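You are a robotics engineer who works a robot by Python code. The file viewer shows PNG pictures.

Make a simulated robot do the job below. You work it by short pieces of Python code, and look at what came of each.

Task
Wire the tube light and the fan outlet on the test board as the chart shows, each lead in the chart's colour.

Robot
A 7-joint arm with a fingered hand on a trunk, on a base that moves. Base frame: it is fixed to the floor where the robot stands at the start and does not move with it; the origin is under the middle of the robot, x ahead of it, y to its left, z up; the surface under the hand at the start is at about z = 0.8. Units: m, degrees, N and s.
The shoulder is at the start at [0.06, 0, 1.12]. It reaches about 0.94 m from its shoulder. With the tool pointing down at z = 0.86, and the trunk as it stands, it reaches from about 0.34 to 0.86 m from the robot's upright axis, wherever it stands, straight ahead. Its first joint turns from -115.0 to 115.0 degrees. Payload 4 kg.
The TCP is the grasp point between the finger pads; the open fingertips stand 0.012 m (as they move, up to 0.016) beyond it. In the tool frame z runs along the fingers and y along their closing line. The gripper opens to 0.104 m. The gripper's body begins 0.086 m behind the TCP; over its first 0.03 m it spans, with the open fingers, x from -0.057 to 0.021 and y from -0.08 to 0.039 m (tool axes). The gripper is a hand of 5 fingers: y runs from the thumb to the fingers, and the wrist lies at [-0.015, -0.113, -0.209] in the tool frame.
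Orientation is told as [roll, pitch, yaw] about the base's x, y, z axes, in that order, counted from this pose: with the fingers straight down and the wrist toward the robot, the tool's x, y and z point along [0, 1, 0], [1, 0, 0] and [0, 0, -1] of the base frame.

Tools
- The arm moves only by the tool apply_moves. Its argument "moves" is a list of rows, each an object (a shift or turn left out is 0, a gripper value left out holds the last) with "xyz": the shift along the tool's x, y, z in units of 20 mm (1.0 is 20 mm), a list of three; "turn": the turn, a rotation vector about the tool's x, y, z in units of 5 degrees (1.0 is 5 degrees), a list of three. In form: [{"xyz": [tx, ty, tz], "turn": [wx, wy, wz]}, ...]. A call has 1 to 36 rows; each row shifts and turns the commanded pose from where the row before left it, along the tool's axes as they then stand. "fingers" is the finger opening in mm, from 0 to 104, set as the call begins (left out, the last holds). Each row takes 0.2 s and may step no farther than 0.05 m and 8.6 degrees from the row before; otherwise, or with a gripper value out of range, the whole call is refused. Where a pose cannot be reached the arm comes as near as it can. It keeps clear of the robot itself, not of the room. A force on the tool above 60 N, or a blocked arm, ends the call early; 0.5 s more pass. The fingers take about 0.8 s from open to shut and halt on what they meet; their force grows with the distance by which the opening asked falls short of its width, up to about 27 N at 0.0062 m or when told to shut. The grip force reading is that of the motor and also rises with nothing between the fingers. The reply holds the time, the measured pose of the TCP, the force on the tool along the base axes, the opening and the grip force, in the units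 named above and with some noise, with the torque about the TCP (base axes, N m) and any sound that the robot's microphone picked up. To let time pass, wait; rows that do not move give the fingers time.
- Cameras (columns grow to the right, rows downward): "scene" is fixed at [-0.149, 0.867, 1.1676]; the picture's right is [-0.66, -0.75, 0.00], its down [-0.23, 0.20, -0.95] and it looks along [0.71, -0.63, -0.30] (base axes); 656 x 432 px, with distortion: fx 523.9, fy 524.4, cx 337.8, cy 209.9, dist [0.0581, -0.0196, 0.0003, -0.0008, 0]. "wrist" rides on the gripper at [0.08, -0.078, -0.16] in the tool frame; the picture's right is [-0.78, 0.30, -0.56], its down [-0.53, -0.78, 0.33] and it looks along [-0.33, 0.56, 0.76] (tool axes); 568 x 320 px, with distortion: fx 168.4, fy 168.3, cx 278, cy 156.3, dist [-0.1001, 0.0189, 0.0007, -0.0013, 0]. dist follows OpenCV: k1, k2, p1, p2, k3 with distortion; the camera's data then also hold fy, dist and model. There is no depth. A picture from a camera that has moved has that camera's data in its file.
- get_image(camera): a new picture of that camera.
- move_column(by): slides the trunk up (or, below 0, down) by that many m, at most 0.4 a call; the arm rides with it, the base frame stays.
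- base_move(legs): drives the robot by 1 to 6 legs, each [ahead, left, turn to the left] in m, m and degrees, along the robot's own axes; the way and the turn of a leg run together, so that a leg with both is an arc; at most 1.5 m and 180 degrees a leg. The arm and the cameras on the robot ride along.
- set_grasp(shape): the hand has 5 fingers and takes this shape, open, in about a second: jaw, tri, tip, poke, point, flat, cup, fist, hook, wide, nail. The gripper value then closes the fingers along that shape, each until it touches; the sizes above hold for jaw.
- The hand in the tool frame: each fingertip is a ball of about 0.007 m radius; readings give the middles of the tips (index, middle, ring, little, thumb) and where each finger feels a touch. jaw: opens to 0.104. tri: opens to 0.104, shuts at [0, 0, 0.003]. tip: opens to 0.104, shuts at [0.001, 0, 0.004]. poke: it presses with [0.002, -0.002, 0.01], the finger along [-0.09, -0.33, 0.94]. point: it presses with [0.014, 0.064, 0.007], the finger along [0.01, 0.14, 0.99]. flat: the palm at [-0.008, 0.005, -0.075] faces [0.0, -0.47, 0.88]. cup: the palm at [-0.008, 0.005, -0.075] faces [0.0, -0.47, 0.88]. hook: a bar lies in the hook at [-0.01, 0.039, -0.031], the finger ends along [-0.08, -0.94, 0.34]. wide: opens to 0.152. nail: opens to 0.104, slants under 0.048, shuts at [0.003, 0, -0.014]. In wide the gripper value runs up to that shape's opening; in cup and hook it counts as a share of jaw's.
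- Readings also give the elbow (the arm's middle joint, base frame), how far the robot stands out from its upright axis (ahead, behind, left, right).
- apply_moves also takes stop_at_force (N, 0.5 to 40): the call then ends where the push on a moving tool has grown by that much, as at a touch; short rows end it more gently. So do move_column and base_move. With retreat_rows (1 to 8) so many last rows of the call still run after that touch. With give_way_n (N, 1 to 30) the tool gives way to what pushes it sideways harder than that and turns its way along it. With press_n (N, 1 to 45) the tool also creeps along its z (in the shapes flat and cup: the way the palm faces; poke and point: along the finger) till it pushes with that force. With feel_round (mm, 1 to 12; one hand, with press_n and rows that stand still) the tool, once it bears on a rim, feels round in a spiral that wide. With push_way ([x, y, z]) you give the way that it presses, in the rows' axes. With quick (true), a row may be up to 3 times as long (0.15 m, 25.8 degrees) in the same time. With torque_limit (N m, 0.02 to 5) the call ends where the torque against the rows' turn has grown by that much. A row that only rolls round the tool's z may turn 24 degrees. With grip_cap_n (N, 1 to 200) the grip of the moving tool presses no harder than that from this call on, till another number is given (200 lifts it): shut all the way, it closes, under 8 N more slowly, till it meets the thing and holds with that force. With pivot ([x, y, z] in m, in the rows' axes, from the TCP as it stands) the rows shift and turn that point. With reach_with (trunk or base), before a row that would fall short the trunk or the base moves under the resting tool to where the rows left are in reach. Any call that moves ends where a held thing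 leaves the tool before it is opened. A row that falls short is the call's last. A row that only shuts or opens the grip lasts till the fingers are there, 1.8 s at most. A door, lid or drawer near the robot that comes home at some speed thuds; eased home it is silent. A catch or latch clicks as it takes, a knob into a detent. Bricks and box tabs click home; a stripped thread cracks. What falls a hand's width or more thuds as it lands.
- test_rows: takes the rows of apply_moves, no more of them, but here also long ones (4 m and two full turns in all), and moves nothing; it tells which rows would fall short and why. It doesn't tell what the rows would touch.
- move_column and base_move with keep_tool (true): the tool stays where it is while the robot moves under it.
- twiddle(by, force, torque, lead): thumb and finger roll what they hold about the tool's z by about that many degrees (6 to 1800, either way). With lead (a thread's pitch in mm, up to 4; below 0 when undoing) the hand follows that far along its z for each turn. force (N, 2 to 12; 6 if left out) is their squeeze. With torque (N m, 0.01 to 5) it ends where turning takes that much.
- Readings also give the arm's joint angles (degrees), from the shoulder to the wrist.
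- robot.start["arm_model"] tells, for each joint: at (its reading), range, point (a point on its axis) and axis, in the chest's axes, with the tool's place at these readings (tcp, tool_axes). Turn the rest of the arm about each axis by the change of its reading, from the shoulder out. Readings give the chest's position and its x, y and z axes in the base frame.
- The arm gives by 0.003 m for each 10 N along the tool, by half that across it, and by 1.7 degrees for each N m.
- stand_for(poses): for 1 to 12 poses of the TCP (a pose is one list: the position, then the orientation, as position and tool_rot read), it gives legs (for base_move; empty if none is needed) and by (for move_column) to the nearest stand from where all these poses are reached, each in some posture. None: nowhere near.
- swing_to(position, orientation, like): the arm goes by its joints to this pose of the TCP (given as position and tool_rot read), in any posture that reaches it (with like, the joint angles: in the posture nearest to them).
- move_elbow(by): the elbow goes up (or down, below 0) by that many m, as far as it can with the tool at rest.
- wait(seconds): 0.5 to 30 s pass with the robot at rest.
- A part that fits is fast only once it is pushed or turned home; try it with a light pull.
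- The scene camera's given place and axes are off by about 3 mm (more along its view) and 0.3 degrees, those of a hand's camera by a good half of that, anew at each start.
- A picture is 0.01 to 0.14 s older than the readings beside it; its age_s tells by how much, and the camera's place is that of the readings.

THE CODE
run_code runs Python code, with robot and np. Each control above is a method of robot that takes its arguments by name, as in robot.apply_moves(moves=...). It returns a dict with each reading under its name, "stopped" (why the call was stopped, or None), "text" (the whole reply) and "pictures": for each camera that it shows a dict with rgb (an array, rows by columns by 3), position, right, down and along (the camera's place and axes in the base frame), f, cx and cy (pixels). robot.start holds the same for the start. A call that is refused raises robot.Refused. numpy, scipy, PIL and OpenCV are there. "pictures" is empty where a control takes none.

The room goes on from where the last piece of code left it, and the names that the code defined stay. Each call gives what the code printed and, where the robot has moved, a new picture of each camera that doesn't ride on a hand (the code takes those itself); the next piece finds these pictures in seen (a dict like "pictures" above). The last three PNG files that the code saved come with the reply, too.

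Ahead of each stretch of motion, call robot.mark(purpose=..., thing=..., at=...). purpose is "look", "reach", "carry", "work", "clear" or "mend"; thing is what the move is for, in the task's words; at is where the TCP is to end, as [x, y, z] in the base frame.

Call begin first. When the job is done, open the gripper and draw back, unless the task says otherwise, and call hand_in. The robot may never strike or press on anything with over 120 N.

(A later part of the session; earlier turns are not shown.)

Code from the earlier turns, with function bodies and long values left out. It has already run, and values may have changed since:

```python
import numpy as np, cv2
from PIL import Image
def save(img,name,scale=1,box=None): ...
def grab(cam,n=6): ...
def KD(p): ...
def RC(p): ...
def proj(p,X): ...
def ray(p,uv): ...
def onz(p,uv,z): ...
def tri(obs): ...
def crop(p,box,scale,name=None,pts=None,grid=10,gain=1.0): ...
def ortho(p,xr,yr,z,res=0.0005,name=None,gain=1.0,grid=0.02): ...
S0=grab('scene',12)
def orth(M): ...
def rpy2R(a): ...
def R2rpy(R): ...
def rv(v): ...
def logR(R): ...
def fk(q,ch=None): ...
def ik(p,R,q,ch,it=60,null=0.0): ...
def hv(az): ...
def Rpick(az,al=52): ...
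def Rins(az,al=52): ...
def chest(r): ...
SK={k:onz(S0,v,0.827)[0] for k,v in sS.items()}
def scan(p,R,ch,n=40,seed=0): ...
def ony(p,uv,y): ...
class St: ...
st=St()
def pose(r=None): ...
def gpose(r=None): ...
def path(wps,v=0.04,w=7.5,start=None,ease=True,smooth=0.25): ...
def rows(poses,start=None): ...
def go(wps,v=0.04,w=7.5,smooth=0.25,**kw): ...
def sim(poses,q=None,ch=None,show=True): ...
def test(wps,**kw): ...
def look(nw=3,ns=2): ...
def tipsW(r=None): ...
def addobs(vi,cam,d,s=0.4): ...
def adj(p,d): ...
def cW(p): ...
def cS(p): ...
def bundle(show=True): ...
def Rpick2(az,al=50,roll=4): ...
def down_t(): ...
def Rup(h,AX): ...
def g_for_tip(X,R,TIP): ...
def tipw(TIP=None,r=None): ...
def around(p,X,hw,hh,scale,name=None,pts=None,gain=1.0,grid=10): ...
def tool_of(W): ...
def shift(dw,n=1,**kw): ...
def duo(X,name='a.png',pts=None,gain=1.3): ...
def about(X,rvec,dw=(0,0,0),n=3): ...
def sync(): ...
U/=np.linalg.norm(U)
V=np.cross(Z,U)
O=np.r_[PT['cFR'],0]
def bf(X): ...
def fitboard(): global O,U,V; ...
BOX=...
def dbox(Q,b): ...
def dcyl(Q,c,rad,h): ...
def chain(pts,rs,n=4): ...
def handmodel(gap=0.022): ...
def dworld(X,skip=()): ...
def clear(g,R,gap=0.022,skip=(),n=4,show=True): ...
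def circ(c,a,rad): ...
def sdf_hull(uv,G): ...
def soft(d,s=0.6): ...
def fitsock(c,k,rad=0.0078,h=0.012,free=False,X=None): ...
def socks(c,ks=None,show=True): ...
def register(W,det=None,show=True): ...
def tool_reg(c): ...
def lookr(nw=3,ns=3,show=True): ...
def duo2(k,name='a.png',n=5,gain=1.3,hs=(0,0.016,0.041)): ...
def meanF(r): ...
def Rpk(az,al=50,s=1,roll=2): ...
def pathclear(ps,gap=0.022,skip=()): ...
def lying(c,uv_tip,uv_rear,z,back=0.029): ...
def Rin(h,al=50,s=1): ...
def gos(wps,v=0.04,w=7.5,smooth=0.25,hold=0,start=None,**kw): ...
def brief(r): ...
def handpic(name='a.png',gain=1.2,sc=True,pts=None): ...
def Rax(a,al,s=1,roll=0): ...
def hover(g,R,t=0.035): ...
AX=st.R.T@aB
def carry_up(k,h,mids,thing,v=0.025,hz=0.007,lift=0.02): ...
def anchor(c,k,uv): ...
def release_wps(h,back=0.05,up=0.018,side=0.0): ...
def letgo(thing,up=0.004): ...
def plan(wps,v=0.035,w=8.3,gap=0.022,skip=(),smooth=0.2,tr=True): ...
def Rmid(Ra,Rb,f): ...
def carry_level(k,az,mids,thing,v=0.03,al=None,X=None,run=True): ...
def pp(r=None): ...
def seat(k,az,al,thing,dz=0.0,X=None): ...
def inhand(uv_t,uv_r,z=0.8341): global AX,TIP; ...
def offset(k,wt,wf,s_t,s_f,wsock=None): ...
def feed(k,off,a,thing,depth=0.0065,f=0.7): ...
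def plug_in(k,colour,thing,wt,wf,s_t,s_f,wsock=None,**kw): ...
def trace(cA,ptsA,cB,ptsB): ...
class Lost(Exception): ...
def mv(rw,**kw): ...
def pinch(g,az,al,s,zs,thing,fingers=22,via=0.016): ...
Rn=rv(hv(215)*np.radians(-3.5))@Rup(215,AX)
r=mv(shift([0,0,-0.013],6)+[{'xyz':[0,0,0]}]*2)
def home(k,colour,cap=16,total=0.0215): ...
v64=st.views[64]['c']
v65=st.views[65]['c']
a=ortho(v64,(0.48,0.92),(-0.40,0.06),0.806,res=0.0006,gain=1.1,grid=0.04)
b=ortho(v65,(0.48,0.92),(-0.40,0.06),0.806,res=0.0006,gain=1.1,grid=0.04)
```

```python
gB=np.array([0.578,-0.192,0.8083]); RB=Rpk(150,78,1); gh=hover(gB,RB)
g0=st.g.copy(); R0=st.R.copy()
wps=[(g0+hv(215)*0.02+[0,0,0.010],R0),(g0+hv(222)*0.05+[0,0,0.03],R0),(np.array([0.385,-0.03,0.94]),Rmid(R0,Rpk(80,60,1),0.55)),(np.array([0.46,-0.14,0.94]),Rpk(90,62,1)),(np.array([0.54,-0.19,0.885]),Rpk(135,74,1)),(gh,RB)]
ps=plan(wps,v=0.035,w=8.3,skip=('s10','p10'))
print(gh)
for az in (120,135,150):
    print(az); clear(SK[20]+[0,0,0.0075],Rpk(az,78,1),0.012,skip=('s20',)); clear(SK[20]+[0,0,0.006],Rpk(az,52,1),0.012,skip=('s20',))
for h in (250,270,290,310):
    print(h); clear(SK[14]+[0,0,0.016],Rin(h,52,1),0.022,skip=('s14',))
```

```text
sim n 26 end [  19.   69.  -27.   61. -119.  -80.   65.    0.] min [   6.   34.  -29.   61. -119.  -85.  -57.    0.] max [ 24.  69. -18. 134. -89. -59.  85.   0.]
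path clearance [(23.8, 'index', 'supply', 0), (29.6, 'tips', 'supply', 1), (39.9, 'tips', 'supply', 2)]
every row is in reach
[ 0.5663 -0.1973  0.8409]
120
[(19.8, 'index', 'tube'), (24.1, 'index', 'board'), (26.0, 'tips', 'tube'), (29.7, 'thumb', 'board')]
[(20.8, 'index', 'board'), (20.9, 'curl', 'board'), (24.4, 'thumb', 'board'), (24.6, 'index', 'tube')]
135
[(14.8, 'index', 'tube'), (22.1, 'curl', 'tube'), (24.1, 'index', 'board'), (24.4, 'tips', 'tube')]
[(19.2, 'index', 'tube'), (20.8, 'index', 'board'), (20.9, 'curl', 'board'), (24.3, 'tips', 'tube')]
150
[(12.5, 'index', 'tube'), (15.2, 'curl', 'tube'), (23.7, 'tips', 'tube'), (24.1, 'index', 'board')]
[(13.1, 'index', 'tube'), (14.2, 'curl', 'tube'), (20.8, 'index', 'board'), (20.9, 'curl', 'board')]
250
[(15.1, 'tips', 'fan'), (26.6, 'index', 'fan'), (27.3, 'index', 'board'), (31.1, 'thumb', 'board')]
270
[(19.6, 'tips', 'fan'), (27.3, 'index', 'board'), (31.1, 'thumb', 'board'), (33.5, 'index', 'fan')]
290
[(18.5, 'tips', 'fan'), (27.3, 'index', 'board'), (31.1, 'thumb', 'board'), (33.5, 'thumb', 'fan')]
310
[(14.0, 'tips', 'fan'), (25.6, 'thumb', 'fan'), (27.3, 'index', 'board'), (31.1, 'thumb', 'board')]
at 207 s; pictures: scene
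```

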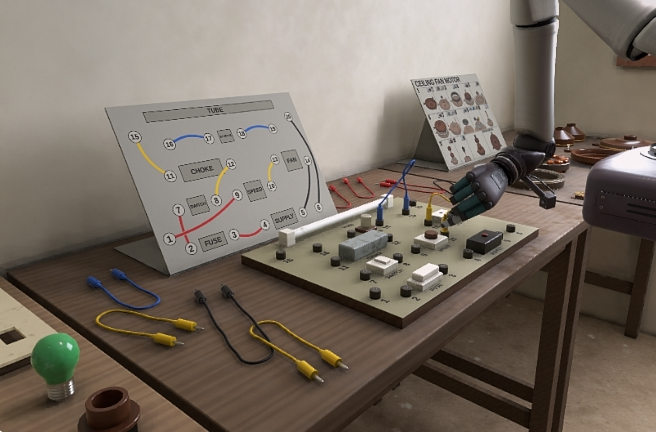

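```python
letgo('yellow lead 13-10')
robot.mark(purpose='reach',thing='first plug of the black lead',at=[float(x) for x in gh])
gos(wps,v=0.035,w=8.3,smooth=0.2)
lookr(4,4); handpic('a.png',sc=False)
crop(st.c,(0,0,568,320),2.2,'b.png',grid=50,gain=1.15)
crop(st.s,(360,140,560,280),5,'c.png',grid=20,gain=1.3)
```

```text
t 207.4 G [0.4138 0.0822 0.8438] F [-0.6  0.   0.6] grip 0.0 d 38.4  q [5, 56, -17, 120, -96, -80, -55]   
t 213.3 G [ 0.5671 -0.2     0.8453] F [ 0.6 -0.5 -1.3] grip 0.0 d 37.5  q [16, 70, -33, 61, -114, -83, 64]   
reg n 3 rot [ 0.09 -0.12  0.01] mm [-0.4 -0.4 -1.5] med res 0.07
view 71 G(reg) [ 0.568  -0.2012  0.8424] [-54.5  42.8 -84.9] reading-reg [-0.9  1.2  2.9]
at 213 s; pictures: scene, a.png, b.png, c.png
```

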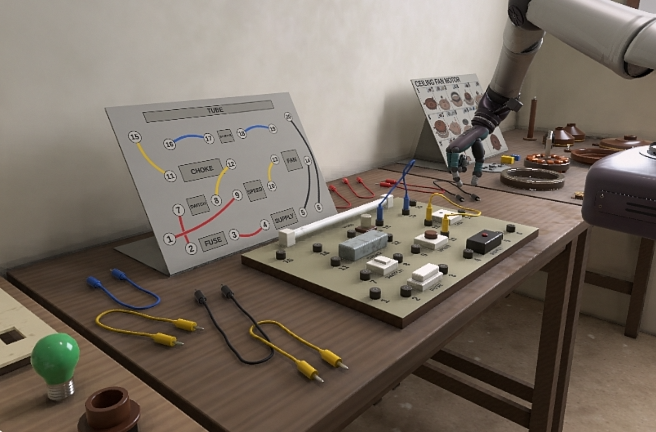

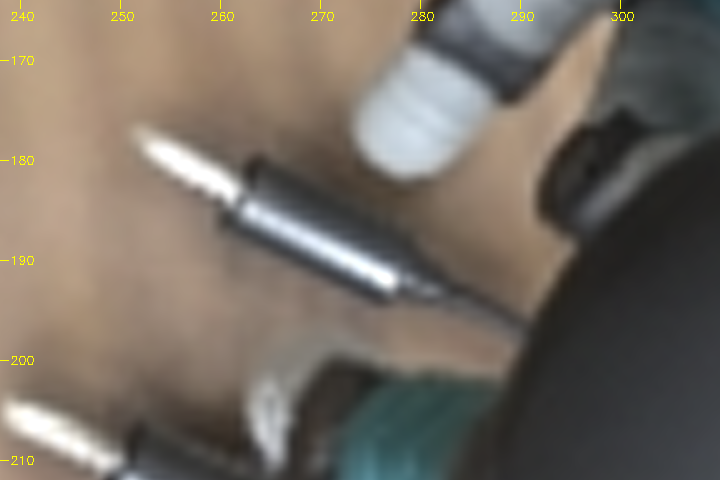

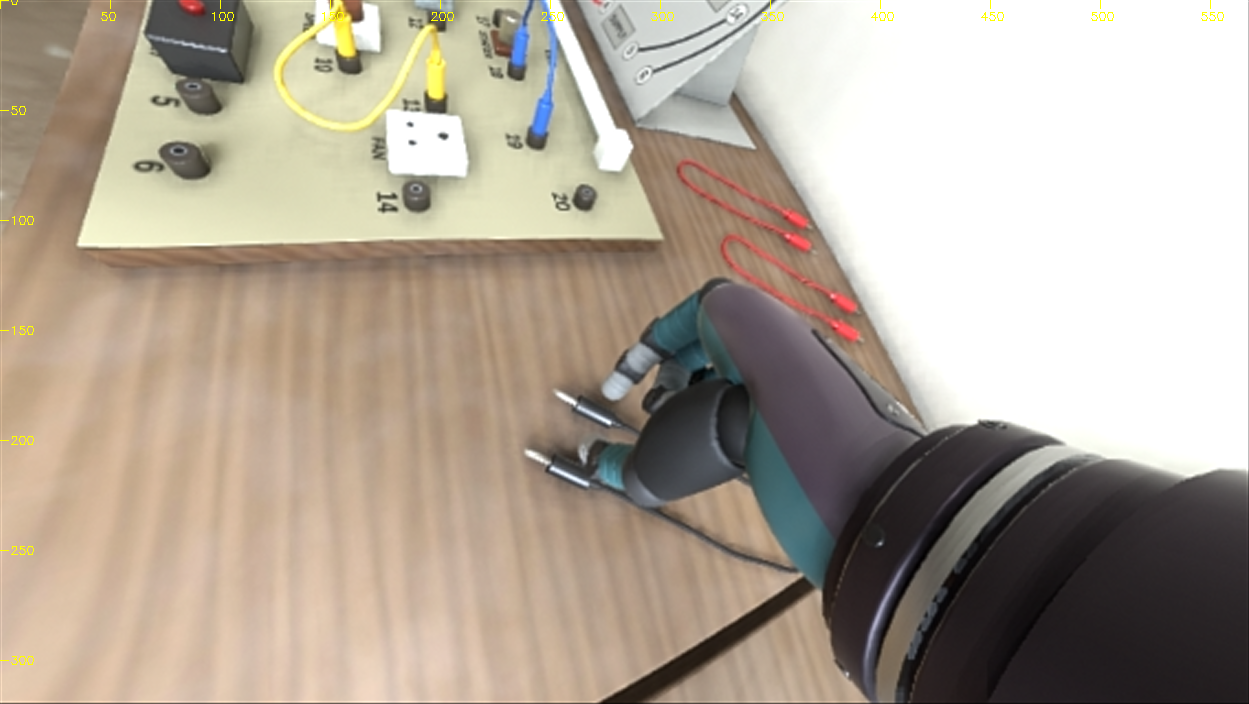

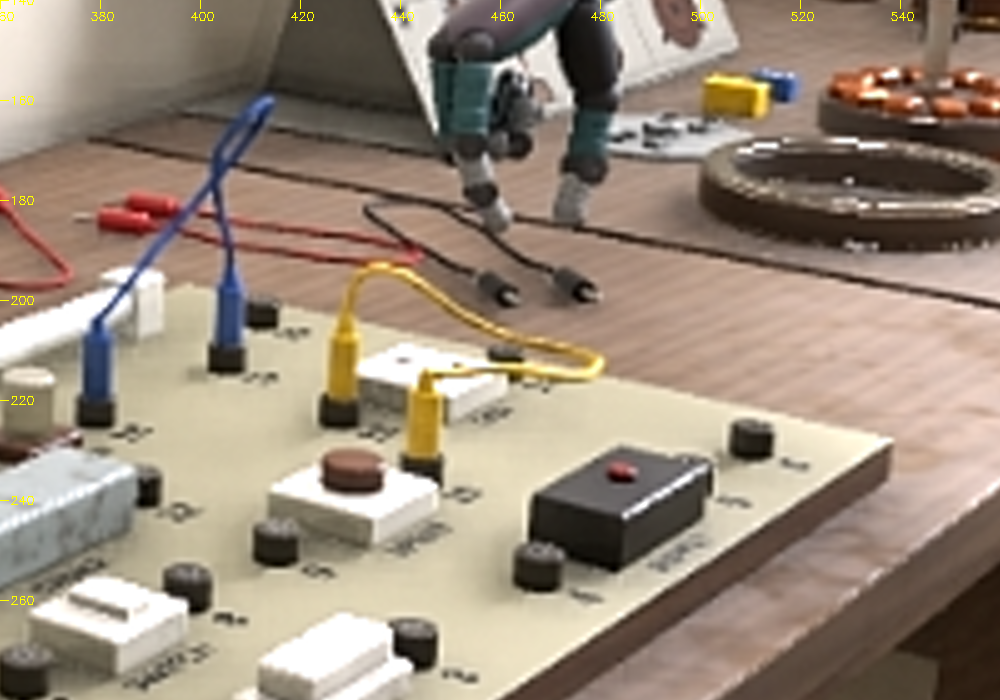

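```python
g,az=lying(st.c,(251.6,177.0),(278.6,191.3),0.806,back=0.0305)
Xt,e=tri([(st.c,(251.6,177.0)),(st.s,(462.0,199.3))]); print(Xt,e)
wp=np.array([(310,12),(285,45),(278,75),(290,105),(320,124),(352,128),(380,110),(402,72),(418,38),(432,27)])/2.2
sp=np.array([(428,378),(500,370),(560,375),(592,374),(602,360),(570,347),(510,335),(455,305),(410,272),(380,265),(352,285),(346,320)])/5+[360,140]
T=trace(st.c,wp,st.s,sp); print(np.round(T,4))
print(np.round(np.stack([(T[:,:3]-O)@U,(T[:,:3]-O)@V,T[:,2]-0.816],1),3))
```

```text
az 147.5 len 42.5 pinch [ 0.5794 -0.1923  0.806 ]
[ 0.5552 -0.1745  0.8075] [array([ 1.73, -1.18]), array([1.08, 0.51])]
[[ 0.4016  0.0681  0.8604  0.    ]
 [ 0.3973  0.023   0.8623  0.0001]
 [ 0.395   0.0052  0.8546  0.    ]
 [ 0.4016 -0.0098  0.8473  0.    ]
 [ 0.4153 -0.0117  0.8386  0.    ]
 [ 0.4352 -0.0205  0.846   0.    ]
 [ 0.4496 -0.0073  0.8516  0.0001]
 [ 0.4614  0.0134  0.8661  0.0002]
 [ 0.4695  0.0316  0.8791  0.0001]
 [ 0.4761  0.0548  0.8761  0.0007]]
[[0.1   0.153 0.044]
 [0.09  0.109 0.046]
 [0.086 0.092 0.039]
 [0.09  0.076 0.031]
 [0.104 0.072 0.023]
 [0.122 0.061 0.03 ]
 [0.138 0.072 0.036]
 [0.153 0.091 0.05 ]
 [0.163 0.108 0.063]
 [0.173 0.13  0.06 ]]
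at 213 s; pictures: none, as the robot has not moved
```

```python
BOX['cord1013']=(0.084,0.175,0.058,0.165,0.018,0.066)
th='first plug of the black lead'
r=pinch(g,az,78,1,0.800,th)
print(r['touch'])
lookr(3,3); handpic('a.png')
```

```text
t 214.5 G [ 0.5801 -0.19    0.8105] F [-0.6  0.6  2.6] grip 0.1 d 37.5 touch I q [16, 74, -32, 59, -112, -80, 65]   
t 216.1 G [ 0.5798 -0.1916  0.8108] F [0.4 0.7 2.5] grip 5.7 d 21.2 touch IT q [16, 74, -32, 59, -112, -79, 65]   
[[-0.0015, 0.0055, 0.0078], None, None, None, [0.0002, -0.0069, 0.0045]]
register: few sockets [20]
reg n 1 rot [-0.   -0.02 -0.01] mm [-0.1  0.  -0. ] med res 0.02
view 72 G(reg) [ 0.5807 -0.1913  0.8076] [-54.1  43.1 -87.2] reading-reg [-0.9 -0.3  3.1]
at 216 s; pictures: scene, a.png
```

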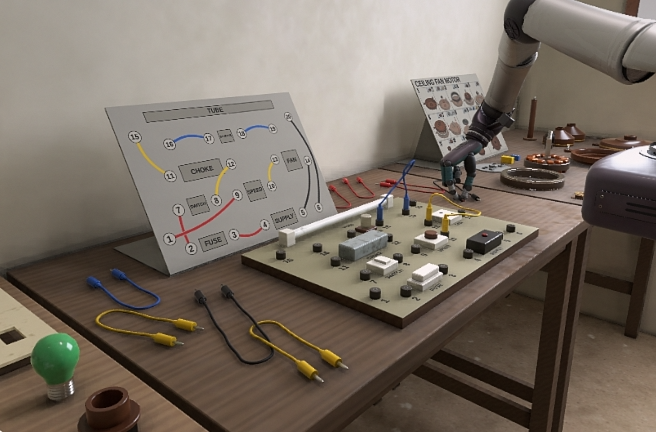

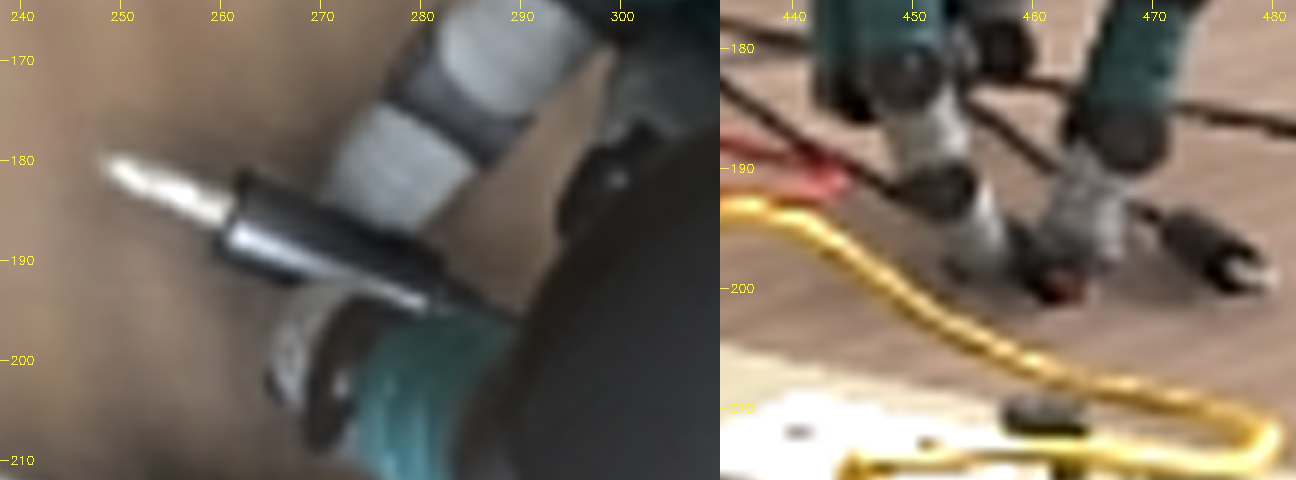

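```python
carry_level(14,115,[((0.53,-0.125,0.858),132)],th)
lookr(3,3); handpic('a.png')
crop(st.c,(0,0,568,320),2.2,'b.png',grid=50,gain=1.15)
```

```text
sim n 9 end [ -3.  47. -31. 115. -85. -52.  59.   0.] min [  -3.   47.  -34.   60. -112.  -80.   59.    0.] max [ 16.  73. -31. 115. -85. -52.  66.   0.]
path clearance [(10.3, 'tips', 's14', 7), (20.3, 'tips', 's14', 6), (33.7, 'tips', 's14', 5)]
t 217.5 G [ 0.5798 -0.1898  0.8218] F [ 0.3 -0.7 -0.2] grip 3.6 d 22.0 touch IT q [16, 73, -32, 60, -112, -80, 65]   
t 219.8 G [ 0.4683 -0.044   0.8487] F [-0.4  0.  -0.5] grip 3.4 d 20.9 touch IT q [-2, 47, -30, 116, -85, -51, 58]   
reg n 4 rot [-0.02 -0.18 -0.03] mm [-0.6  0.5 -0.7] med res 0.08
view 73 G(reg) [ 0.4692 -0.0444  0.8453] [ -54.    42.6 -119.4] reading-reg [-0.9  0.4  3.4]
at 220 s; pictures: scene, a.png, b.png
```

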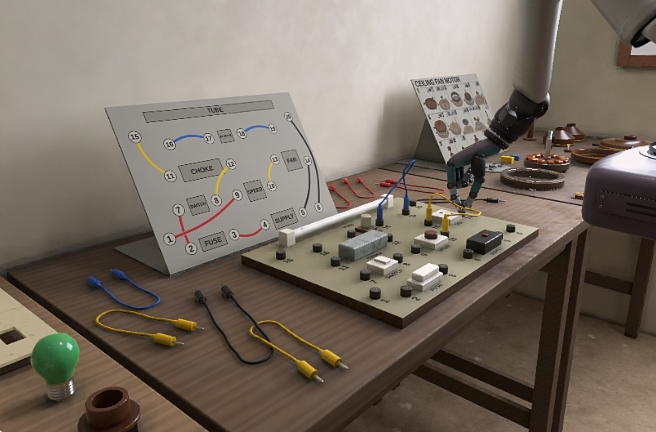

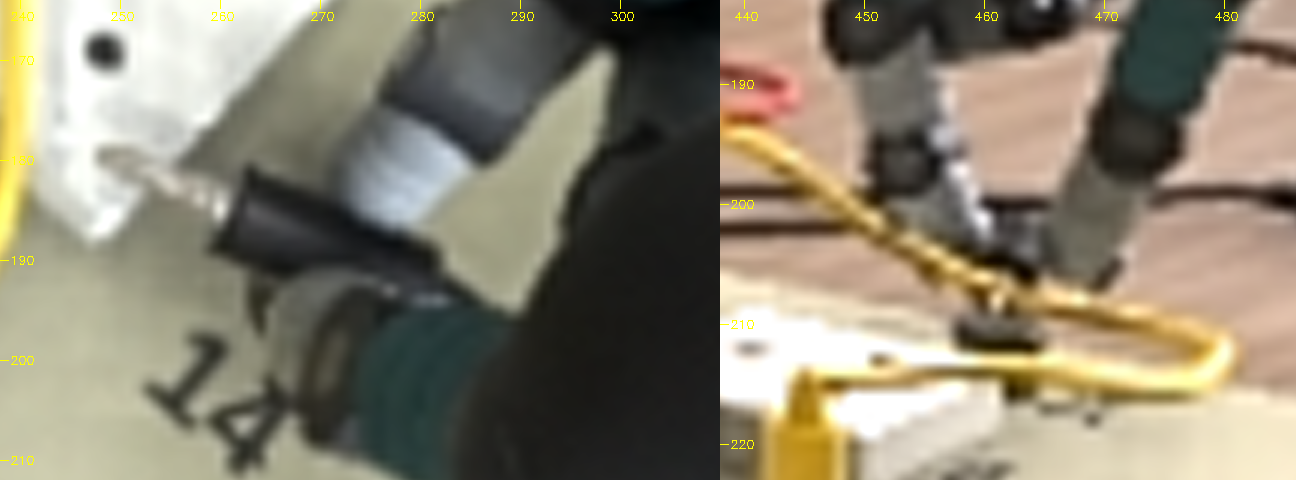

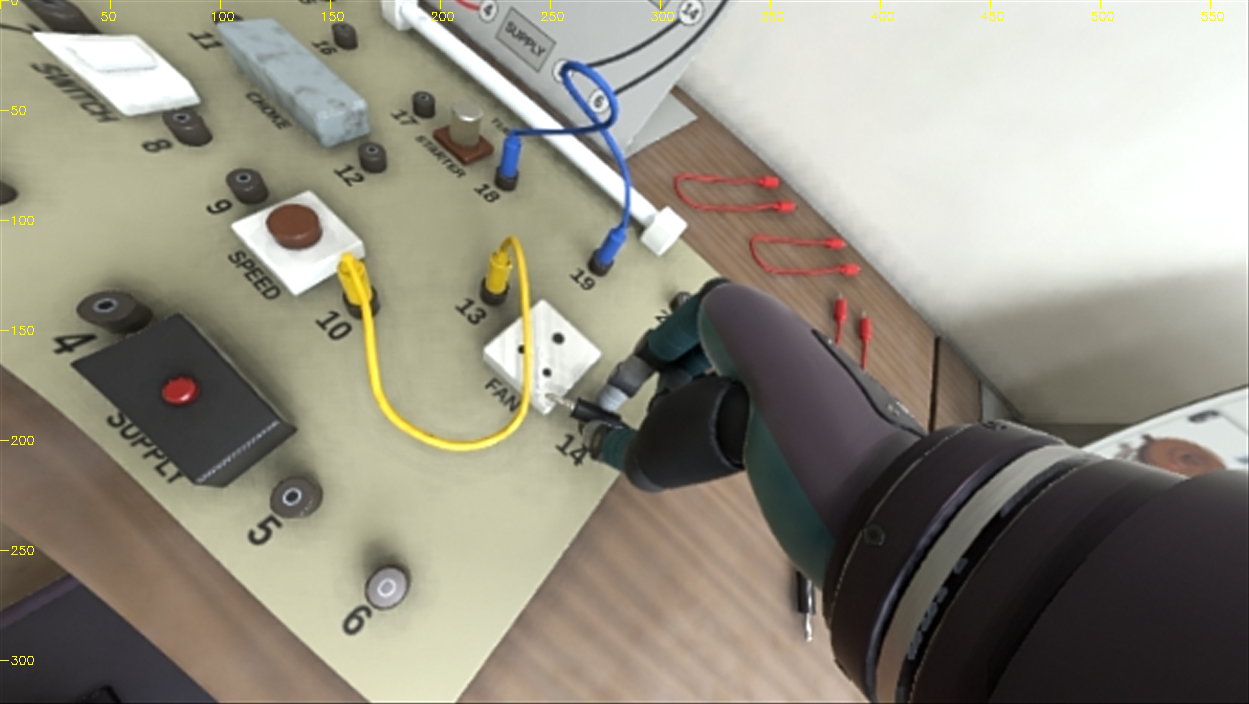

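```python
seat(14,115,52,th,dz=0.0004)
for h in (225,240,255,270):
    print(h); clear(SK[14]+[0,0,0.016],Rin(h,52,1),0.022,skip=('s14',))
```

```text
t 221.2 G [ 0.4756 -0.0465  0.8392] F [0.  1.  5.8] grip 5.2 d 20.2 touch IT q [-1, 49, -29, 115, -83, -52, 57]   
t 222.9 G [ 0.4754 -0.0475  0.8379] F [-0.4 -0.5  3.7] grip 1.8 d 23.0 touch IT q [11, 60, -26, 99, -97, -73, 78]   
reg n 8 rot [-0.12  0.    0.02] mm [-0.5 -0.3 -0.2] med res 0.13
view 74 G(reg) [ 0.4747 -0.0475  0.8345] [ -90.3   53.1 -148. ] reading-reg [0.7 0.  3.4]
pinch above the plug axis, mm: 0.4 pp [ 0.0014 -0.0007  0.0042]
225
[(3.0, 'curl', 'cord1013'), (6.4, 'index', 'cord1013'), (6.5, 'tips', 'cord1013'), (11.4, 'tips', 'fan')]
240
[(9.6, 'tips', 'cord1013'), (11.7, 'curl', 'cord1013'), (13.3, 'index', 'cord1013'), (13.4, 'tips', 'fan')]
255
[(13.5, 'tips', 'cord1013'), (16.1, 'tips', 'fan'), (19.9, 'curl', 'cord1013'), (20.6, 'index', 'cord1013')]
270
[(17.8, 'tips', 'cord1013'), (19.6, 'tips', 'fan'), (27.3, 'index', 'board'), (28.0, 'index', 'cord1013')]
at 223 s; pictures: scene, a.png
```

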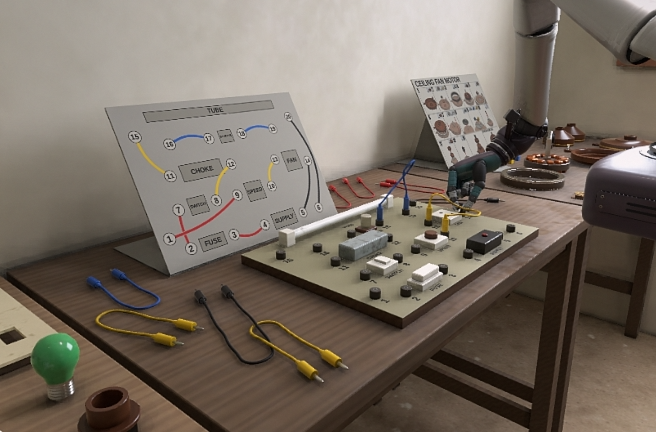

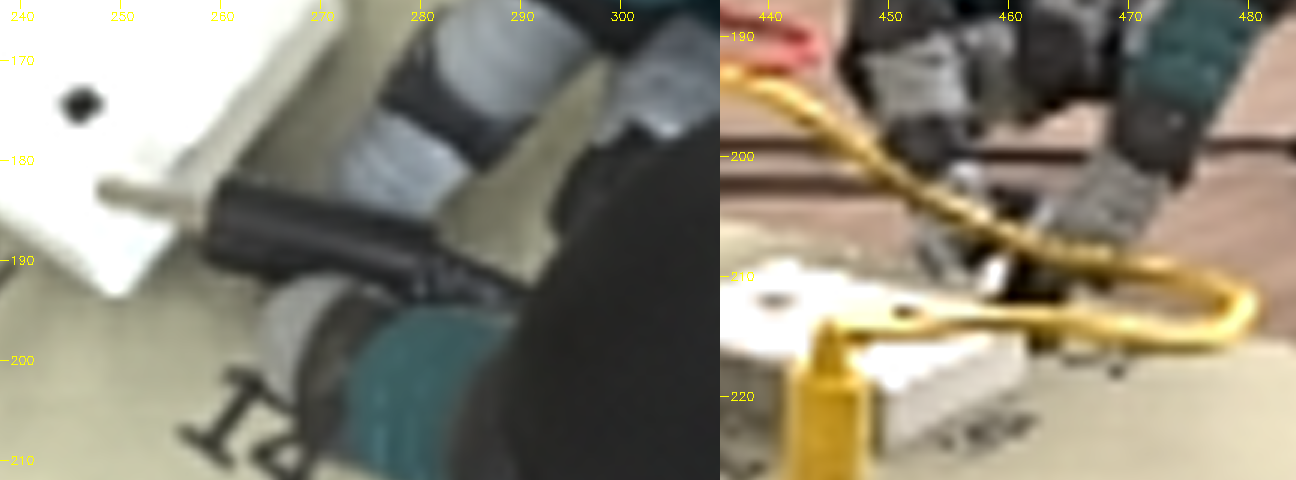

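```python
r=mv([{'xyz':[0,0,0]}]*1,fingers=0,grip_cap_n=6)
inhand((247.8,182.8),(281.2,190.2))
wps=carry_up(14,250,[((0.478,-0.062,0.885),0.35),((0.474,-0.056,0.888),0.8)],th)
print(robot.test_rows(moves=rows(path(wps,v=0.025,w=8,start=(st.g,st.R),smooth=0.15),start=(st.g,st.R)))['text'].split('\n')[0])
```

```text
t 223.6 G [ 0.4752 -0.0474  0.8377] F [-0.6 -0.1  2.7] grip 6.3 d 21.8 touch IT q [11, 60, -26, 99, -97, -73, 78]   
TIP [ 0.0258 -0.0013  0.024 ] AX [ 0.7875 -0.0466  0.6145] len 0.040932753755867024
sim n 21 end [  20.   63.  -11.   79. -139.  -98.  -45.    0.] min [  11.   57.  -26.   79. -140.  -98.  -45.    0.] max [ 29.  63.  -3. 100. -98. -73.  79.   0.]
path clearance [(14.5, 'tips', 'cord1013', 19), (15.0, 'tips', 'cord1013', 18), (16.6, 'tips', 'cord1013', 17)]
[(14.5, 'tips', 'cord1013'), (15.8, 'tips', 'fan'), (18.0, 'curl', 'cord1013'), (20.8, 'index', 'cord1013')]
every row is in reach
at 224 s; pictures: scene
```

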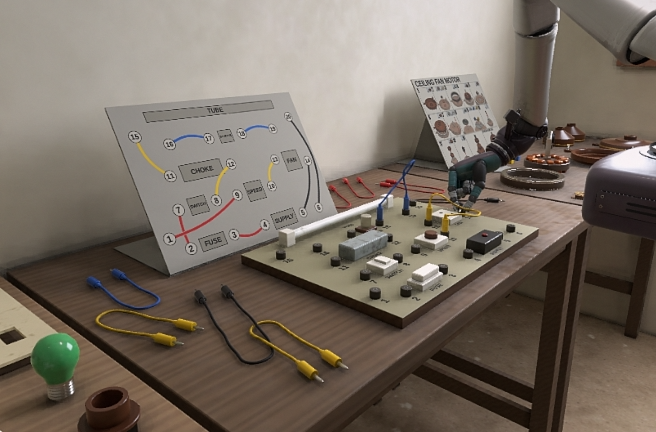

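```python
gos(wps,v=0.025,w=8,smooth=0.15)
duo2(14,hs=(0,0.007,0.023,0.048))
crop(st.c,(0,0,568,320),2.2,'b.png',grid=50,gain=1.15)
crop(st.s,(360,140,560,280),5,'c.png',grid=20,gain=1.3)
```

```text
t 228.7 G [ 0.4691 -0.0498  0.868 ] F [-1.4 -0.3  0.9] grip 3.0 d 22.9 touch IT q [20, 63, -11, 80, -139, -97, -45]   
reg n 3 rot [0.04 0.01 0.04] mm [-0.1 -0.1  0.1] med res 0.13
view 75 G(reg) [ 0.4713 -0.0478  0.8667] [-3.6 -2.4 34.4] reading-reg [-2.2 -2.   1.3]
at 234 s; pictures: scene, a.png, b.png, c.png
```

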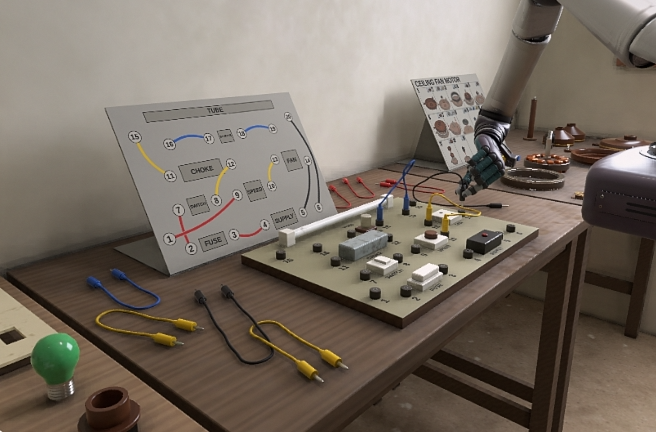

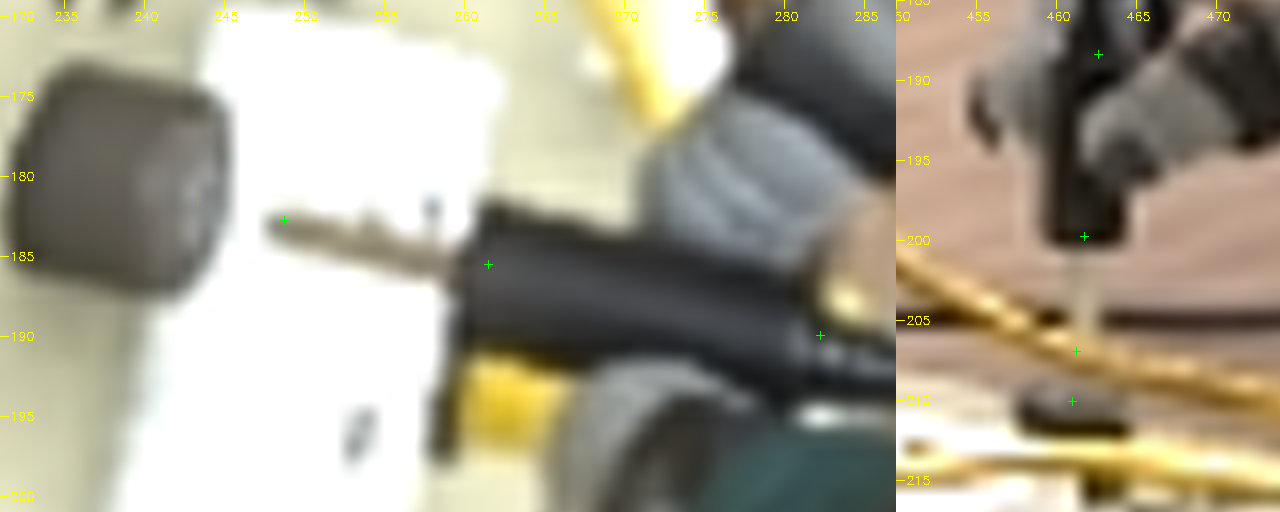

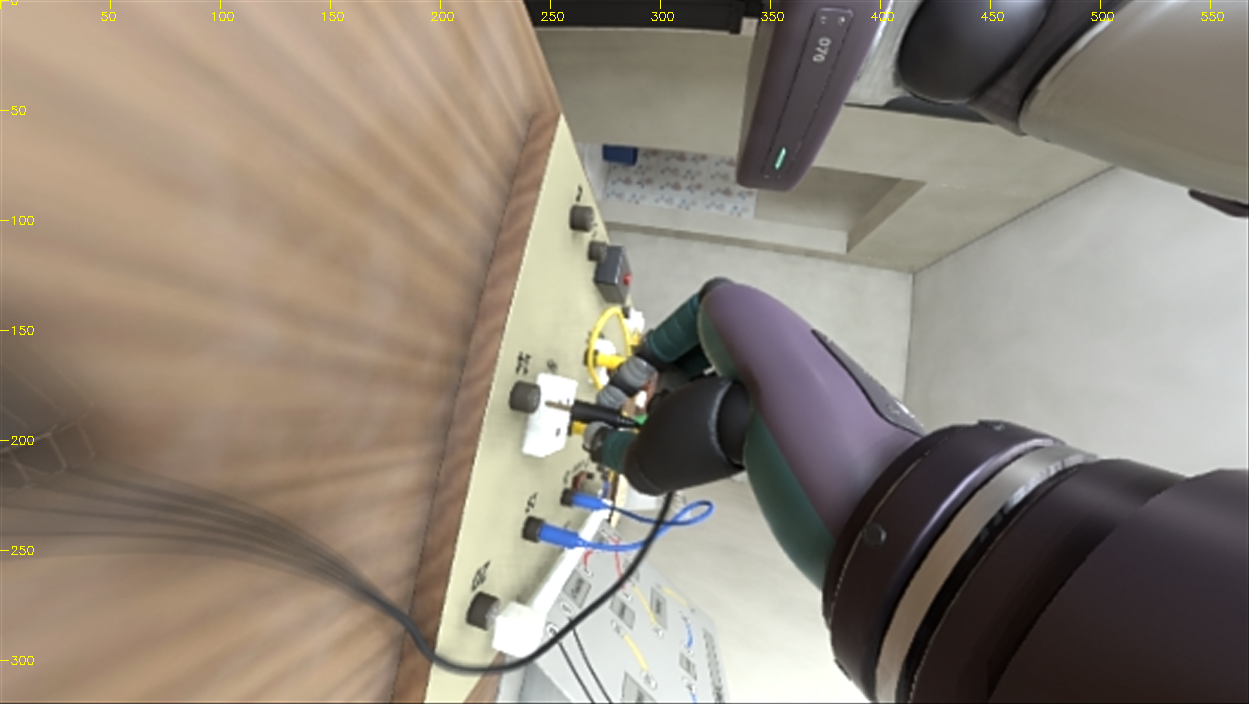

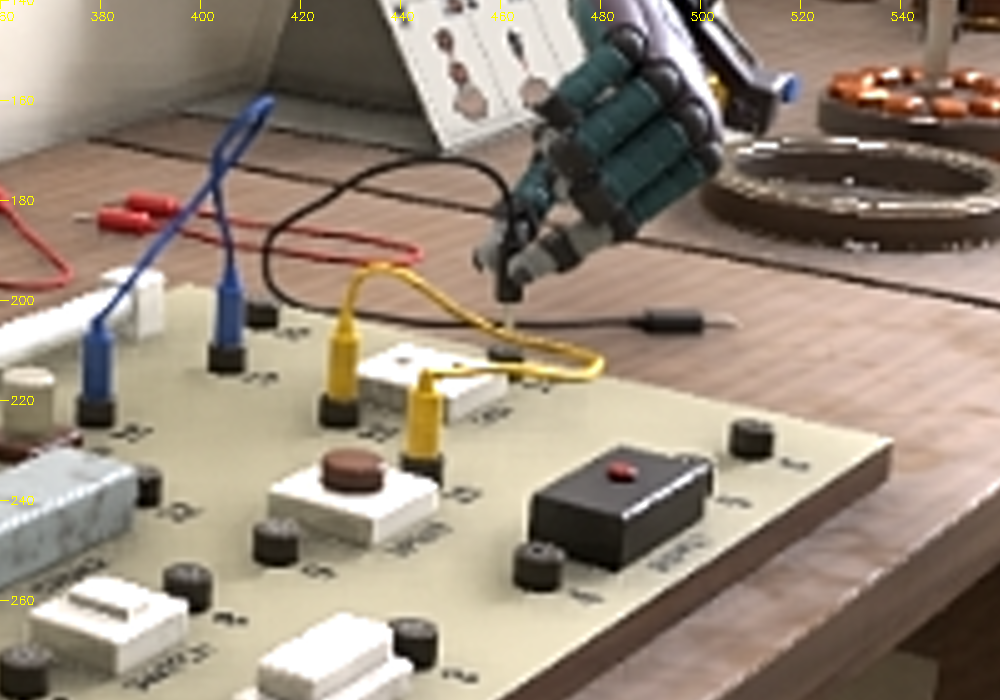

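```python
plug_in(14,'black',th,(247.8,183.0),(260.4,186.2),(461.4,207.3),(461.6,200.0),wsock=(243.0,181.4))
print(st.plugged)
crop(st.s,(360,140,560,280),5,'c.png',grid=20,gain=1.3)
```

```text
tip mm [ 0.4 -0.7  6.3] [array([-0.17, -0.31]), array([-0.14, -0.14])] lean [2.3 0.3] len 16.0
t 237.1 G [ 0.4692 -0.0491  0.8557] F [-0.1 -0.   3.4] grip 5.7 d 21.9 touch IT q [21, 64, -9, 80, -140, -95, -47]   
t 238.3 G [ 0.4687 -0.0489  0.8557] F [-0.6  0.4  3.1] grip 16.4 d 20.5 touch IT q [21, 64, -9, 80, -140, -95, -47]   
t 240.7 G [ 0.4633 -0.0443  0.8498] F [ 3.5 -8.  14.2] grip 15.9 d 19.9 touch IT q [21, 64, -9, 82, -139, -93, -48]   
reg n 3 rot [-0.02 -0.02  0.04] mm [-0.2  0.1 -1.4] med res 0.09
view 76 G(reg) [ 0.4651 -0.0418  0.848 ] [-4.7 -4.4 34.5] reading-reg [-1.8 -2.5  1.7]
{19: 'blue', 18: 'blue', 13: 'yellow', 10: 'yellow'}
at 247 s; pictures: scene, a.png, c.png
```

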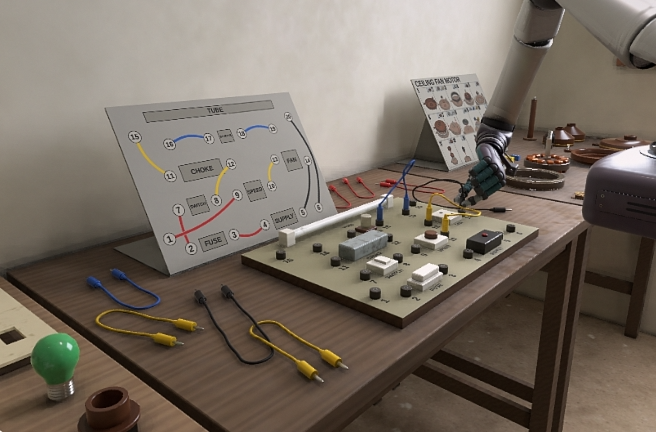

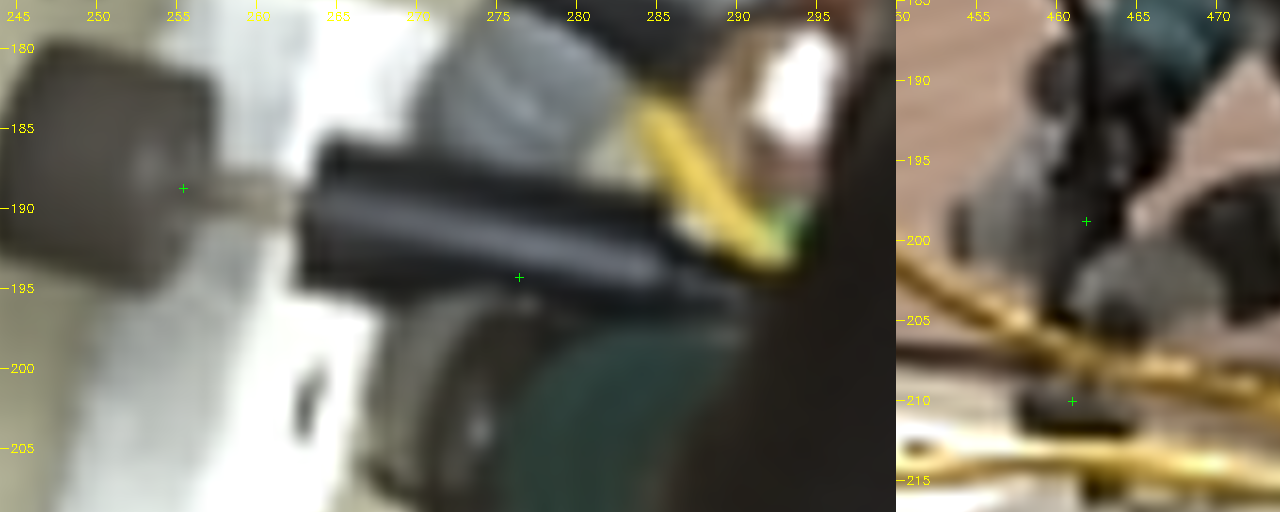

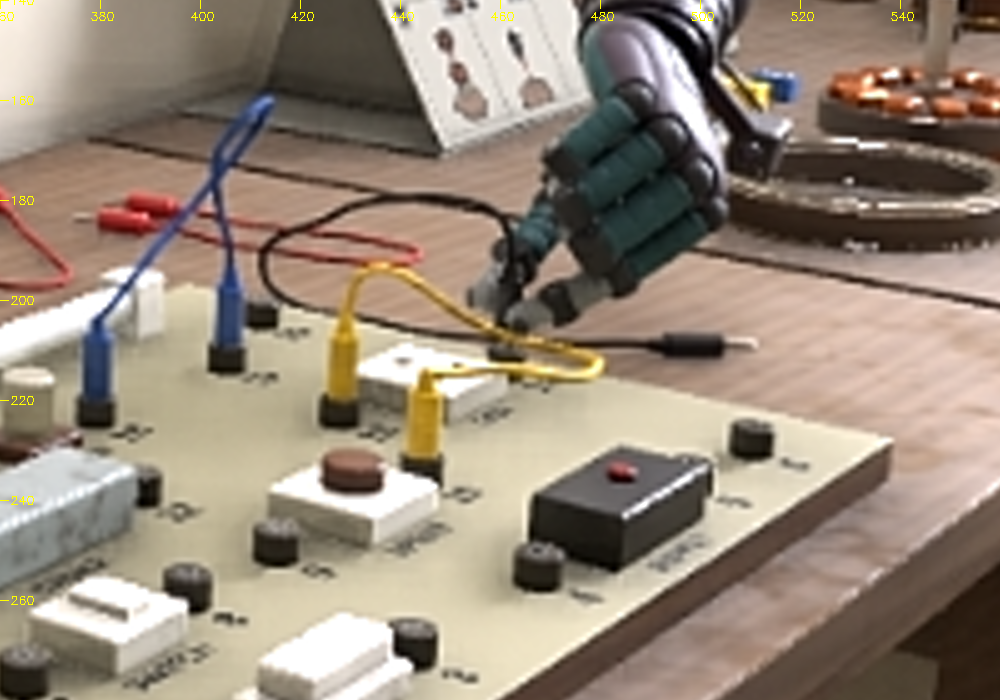

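```python
for l in st.log[-4:]: print(l['text'][:1000]); print('--')
am=robot.start['arm_model']; print(am)
```

```text
t: 228.7
position: [0.4705, -0.0509, 0.8714]
tool_rot: [-52.0, -2.9, 159.6]
wrist_force: [-1.4, -0.3, 0.9]
wrist_torque: [0.02, 0.04, 0.01]
finger_gap: 0.0061
grasp_force: 3.0
shape: tip
fingertips: [[0.0016, 0.0098, 0.0044], [-0.0081, -0.0039, -0.0531], [-0.0249, -0.0066, -0.0612], [-0.0359, -0.0067, -0.066], [0.0004, -0.0131, 0.0023]]
touch: [[0.0009, 0.0057, 0.0044], -, -, -, [0.0002, -0.0073, 0.0026]]
joint angles: [20.0, 63.0, -10.7, 79.7, -139.3, -97.4, -45.0]
elbow: [0.3524, -0.1048, 1.2819]
joints allow a turn about the tool's z of: [230.0, -140.0]
trunk travel left (down, up): [-0.7, 0.29]
robot x, y, heading: [0.0026, 0.0011, -0.2]
stands out: [0.593, 0.276, 0.276, 0.3]
chest position: [0.0008, 0.0011, 1.12]
chest axes: [[1.0, 0.0, -0.0019], [0.0, 1.0, 0.0001], [0.0019, -0.0001, 1.0]]
--
t: 237.1
position: [0.4705, -0.0502, 0.8591]
tool_rot: [-52.9, -1.4, 159.6]
wrist_force: [0.0, 0.6, 2.8]
mean force: [-0.1, -0.03, 3.42]
wrist_torque: [0.05, 0.0, 0.03]
finger_gap: 0.0044
grasp_force: 5.7
shape: tip
fingertips: [[0.0016, 0.0098, 0.0044], [-0.0076, -0.0027, -0.0556], [-0.0265, -0.0056, -0.063], [-0.0379, -0.0066, -0.0693], [0.0001, -0.0121, 0.0029]]
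touch: [[0.0005, 0.0066, 0.0043], -, -, -, [-0.0002, -0.0064, 0.0033]]
joint angles: [21.2, 64.0, -9.3, 80.2, -139.7, -95.0, -46.9]
elbow: [0.3534, -0.114, 1.2768]
joints allow a turn about the tool's z of: [230.0, -140.0]
trunk travel left (down, up): [-0.7, 0.29]
robot x, y, heading: [0.0026, 0.0011, -0.2]
stands out: [0.587, 0.276, 0.276, 0.301]
chest position: [0.0005, 0.0011, 1.1205]
chest axes: [[1.0, 0.0, -0.0016], [0.0, 1.0, 0.0001], [0.0016, -0.0001, 1.0]]
--
t: 238.3
position: [0.47, -0.05, 0.8591]
tool_rot: [-52.9, -1.5, 159.6]
wrist_force: [-0.5, 0.6, 2.4]
mean force: [-0.59, 0.39, 3.13]
wrist_torque: [0.02, -0.01, -0.03]
finger_gap: 0.0037
grasp_force: 16.4
shape: tip
fingertips: [[0.0016, 0.0098, 0.0044], [-0.008, -0.0027, -0.0579], [-0.0249, -0.0043, -0.0652], [-0.0369, -0.006, -0.0706], [-0.0005, -0.0107, 0.0037]]
touch: [[0.0004, 0.0065, 0.0041], -, -, -, [0.0007, -0.0058, 0.0027]]
joint angles: [21.2, 64.0, -9.3, 80.2, -139.7, -95.1, -46.9]
elbow: [0.3534, -0.114, 1.2768]
joints allow a turn about the tool's z of: [230.0, -140.0]
trunk travel left (down, up): [-0.7, 0.29]
robot x, y, heading: [0.0026, 0.0011, -0.2]
stands out: [0.586, 0.276, 0.276, 0.301]
chest position: [0.0003, 0.0012, 1.1205]
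chest axes: [[1.0, 0.0, -0.0015], [0.0, 1.0, 0.0], [0.0015, 0.0, 1.0]]
--
t: 240.7
position: [0.4645, -0.0454, 0.8532]
tool_rot: [-53.2, -1.0, 159.4]
wrist_force: [3.6, -8.3, 12.7]
mean force: [3.54, -7.97, 14.25]
wrist_torque: [0.04, -0.06, -0.08]
finger_gap: 0.0042
grasp_force: 15.9
shape: tip
fingertips: [[0.003, 0.0051, 0.0036], [-0.008, -0.0027, -0.0579], [-0.0249, -0.0043, -0.0652], [-0.0383, -0.0047, -0.0703], [-0.0038, -0.0148, 0.0025]]
touch: [[0.001, 0.0004, 0.0036], -, -, -, [-0.0032, -0.0097, 0.0039]]
joint angles: [20.8, 64.0, -9.2, 81.8, -139.3, -93.3, -48.0]
elbow: [0.3545, -0.1106, 1.2753]
joints allow a turn about the tool's z of: [230.0, -140.0]
trunk travel left (down, up): [-0.7, 0.29]
robot x, y, heading: [0.0026, 0.001, -0.2]
stands out: [0.58, 0.276, 0.276, 0.296]
chest position: [0.0012, -0.0001, 1.1211]
chest axes: [[1.0, -0.0001, -0.0013], [0.0001, 1.0, 0.0009], [0.0013, -0.0009, 1.0]]
--
{'at': [85.86, 10.7, 30.18, 104.7, 33.73, 49.57, -75.65], 'range': [[-112.0, 112.0], [-18.0, 155.0], [-147.0, 147.0], [2.0, 152.0], [-164.0, 164.0], [-115.0, 115.0], [-172.0, 172.0]], 'point': [[0.0595, 0.0003, -0.0999], [0.0594, 0.0003, 0.0001], [0.0608, -0.0191, 0.1033], [0.0639, -0.0645, 0.3441], [0.1245, -0.1471, 0.2988], [0.2533, -0.3226, 0.2026], [0.2954, -0.3226, 0.1467]], 'axis': [[0.0005, -0.0003, -1.0], [0.9974, 0.0722, 0.0005], [0.0129, -0.185, 0.9827], [0.8265, 0.555, 0.0936], [0.541, -0.7375, -0.4041], [0.7736, 0.248, 0.5831], [0.602, -0.0002, -0.7985]], 'slides': [False, False, False, False, False, False, False], 'tcp': [0.3668, -0.3077, -0.0066], 'tool_axes': [[0.0, 1.0, -0.0003], [1.0, 0.0, 0.0002], [0.0002, -0.0003, -1.0]]}
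at 247 s; pictures: none, as the robot has not moved
```

```python
l0,l1=st.log[-2],st.log[-1]
q0=np.array(l0['joint angles']); q1=np.array(l1['joint angles']); ch=chest(l0)
o0=fk(q0,ch); print(o0[0])
p0,R0=o0[0],o0[1]
qd,e=ik(p0+[0,0,-0.012],R0,q0,ch,it=20,null=0.0); print('wanted',np.round(qd-q0,2),e); print('got   ',np.round(q1-q0,2))
# joint torques for the measured force
J=np.zeros((3,7))
for i in range(7):
    dq=np.zeros(7); dq[i]=0.1; J[:,i]=(fk(q1+dq,ch)[0]-fk(q1,ch)[0])/np.radians(0.1)
print('torques',np.round(J.T@np.array([3.54,-7.97,14.25]),2)); print(np.round(J*1000*np.pi/180,1))
print(robot.test_rows(moves=shift([0,0,-0.012],3))['text'].split('\n')[0])
crop(st.s,(380,0,656,260),4,'c.png',grid=20,gain=1.4)
```

```text
[ 0.4671 -0.0489  0.8588]
wanted [ 0.03  1.61  0.03 -0.72  0.18  0.7  -0.52] 0.00015921708674371832
got    [-0.4  0.   0.1  1.6  0.4  1.8 -1.1]
torques [ 3.06 -7.24 -1.53 -3.57  0.85 -1.4  -0.22]
[[-0.8 -4.4  1.8 -6.4  3.5  2.  -0.4]
 [-7.   1.7  7.   2.8  1.9 -1.7 -0.4]
 [ 0.  -6.8  1.6 -1.2  1.2 -3.2 -0.4]]
every row is in reach
at 251 s; pictures: scene, c.png
```

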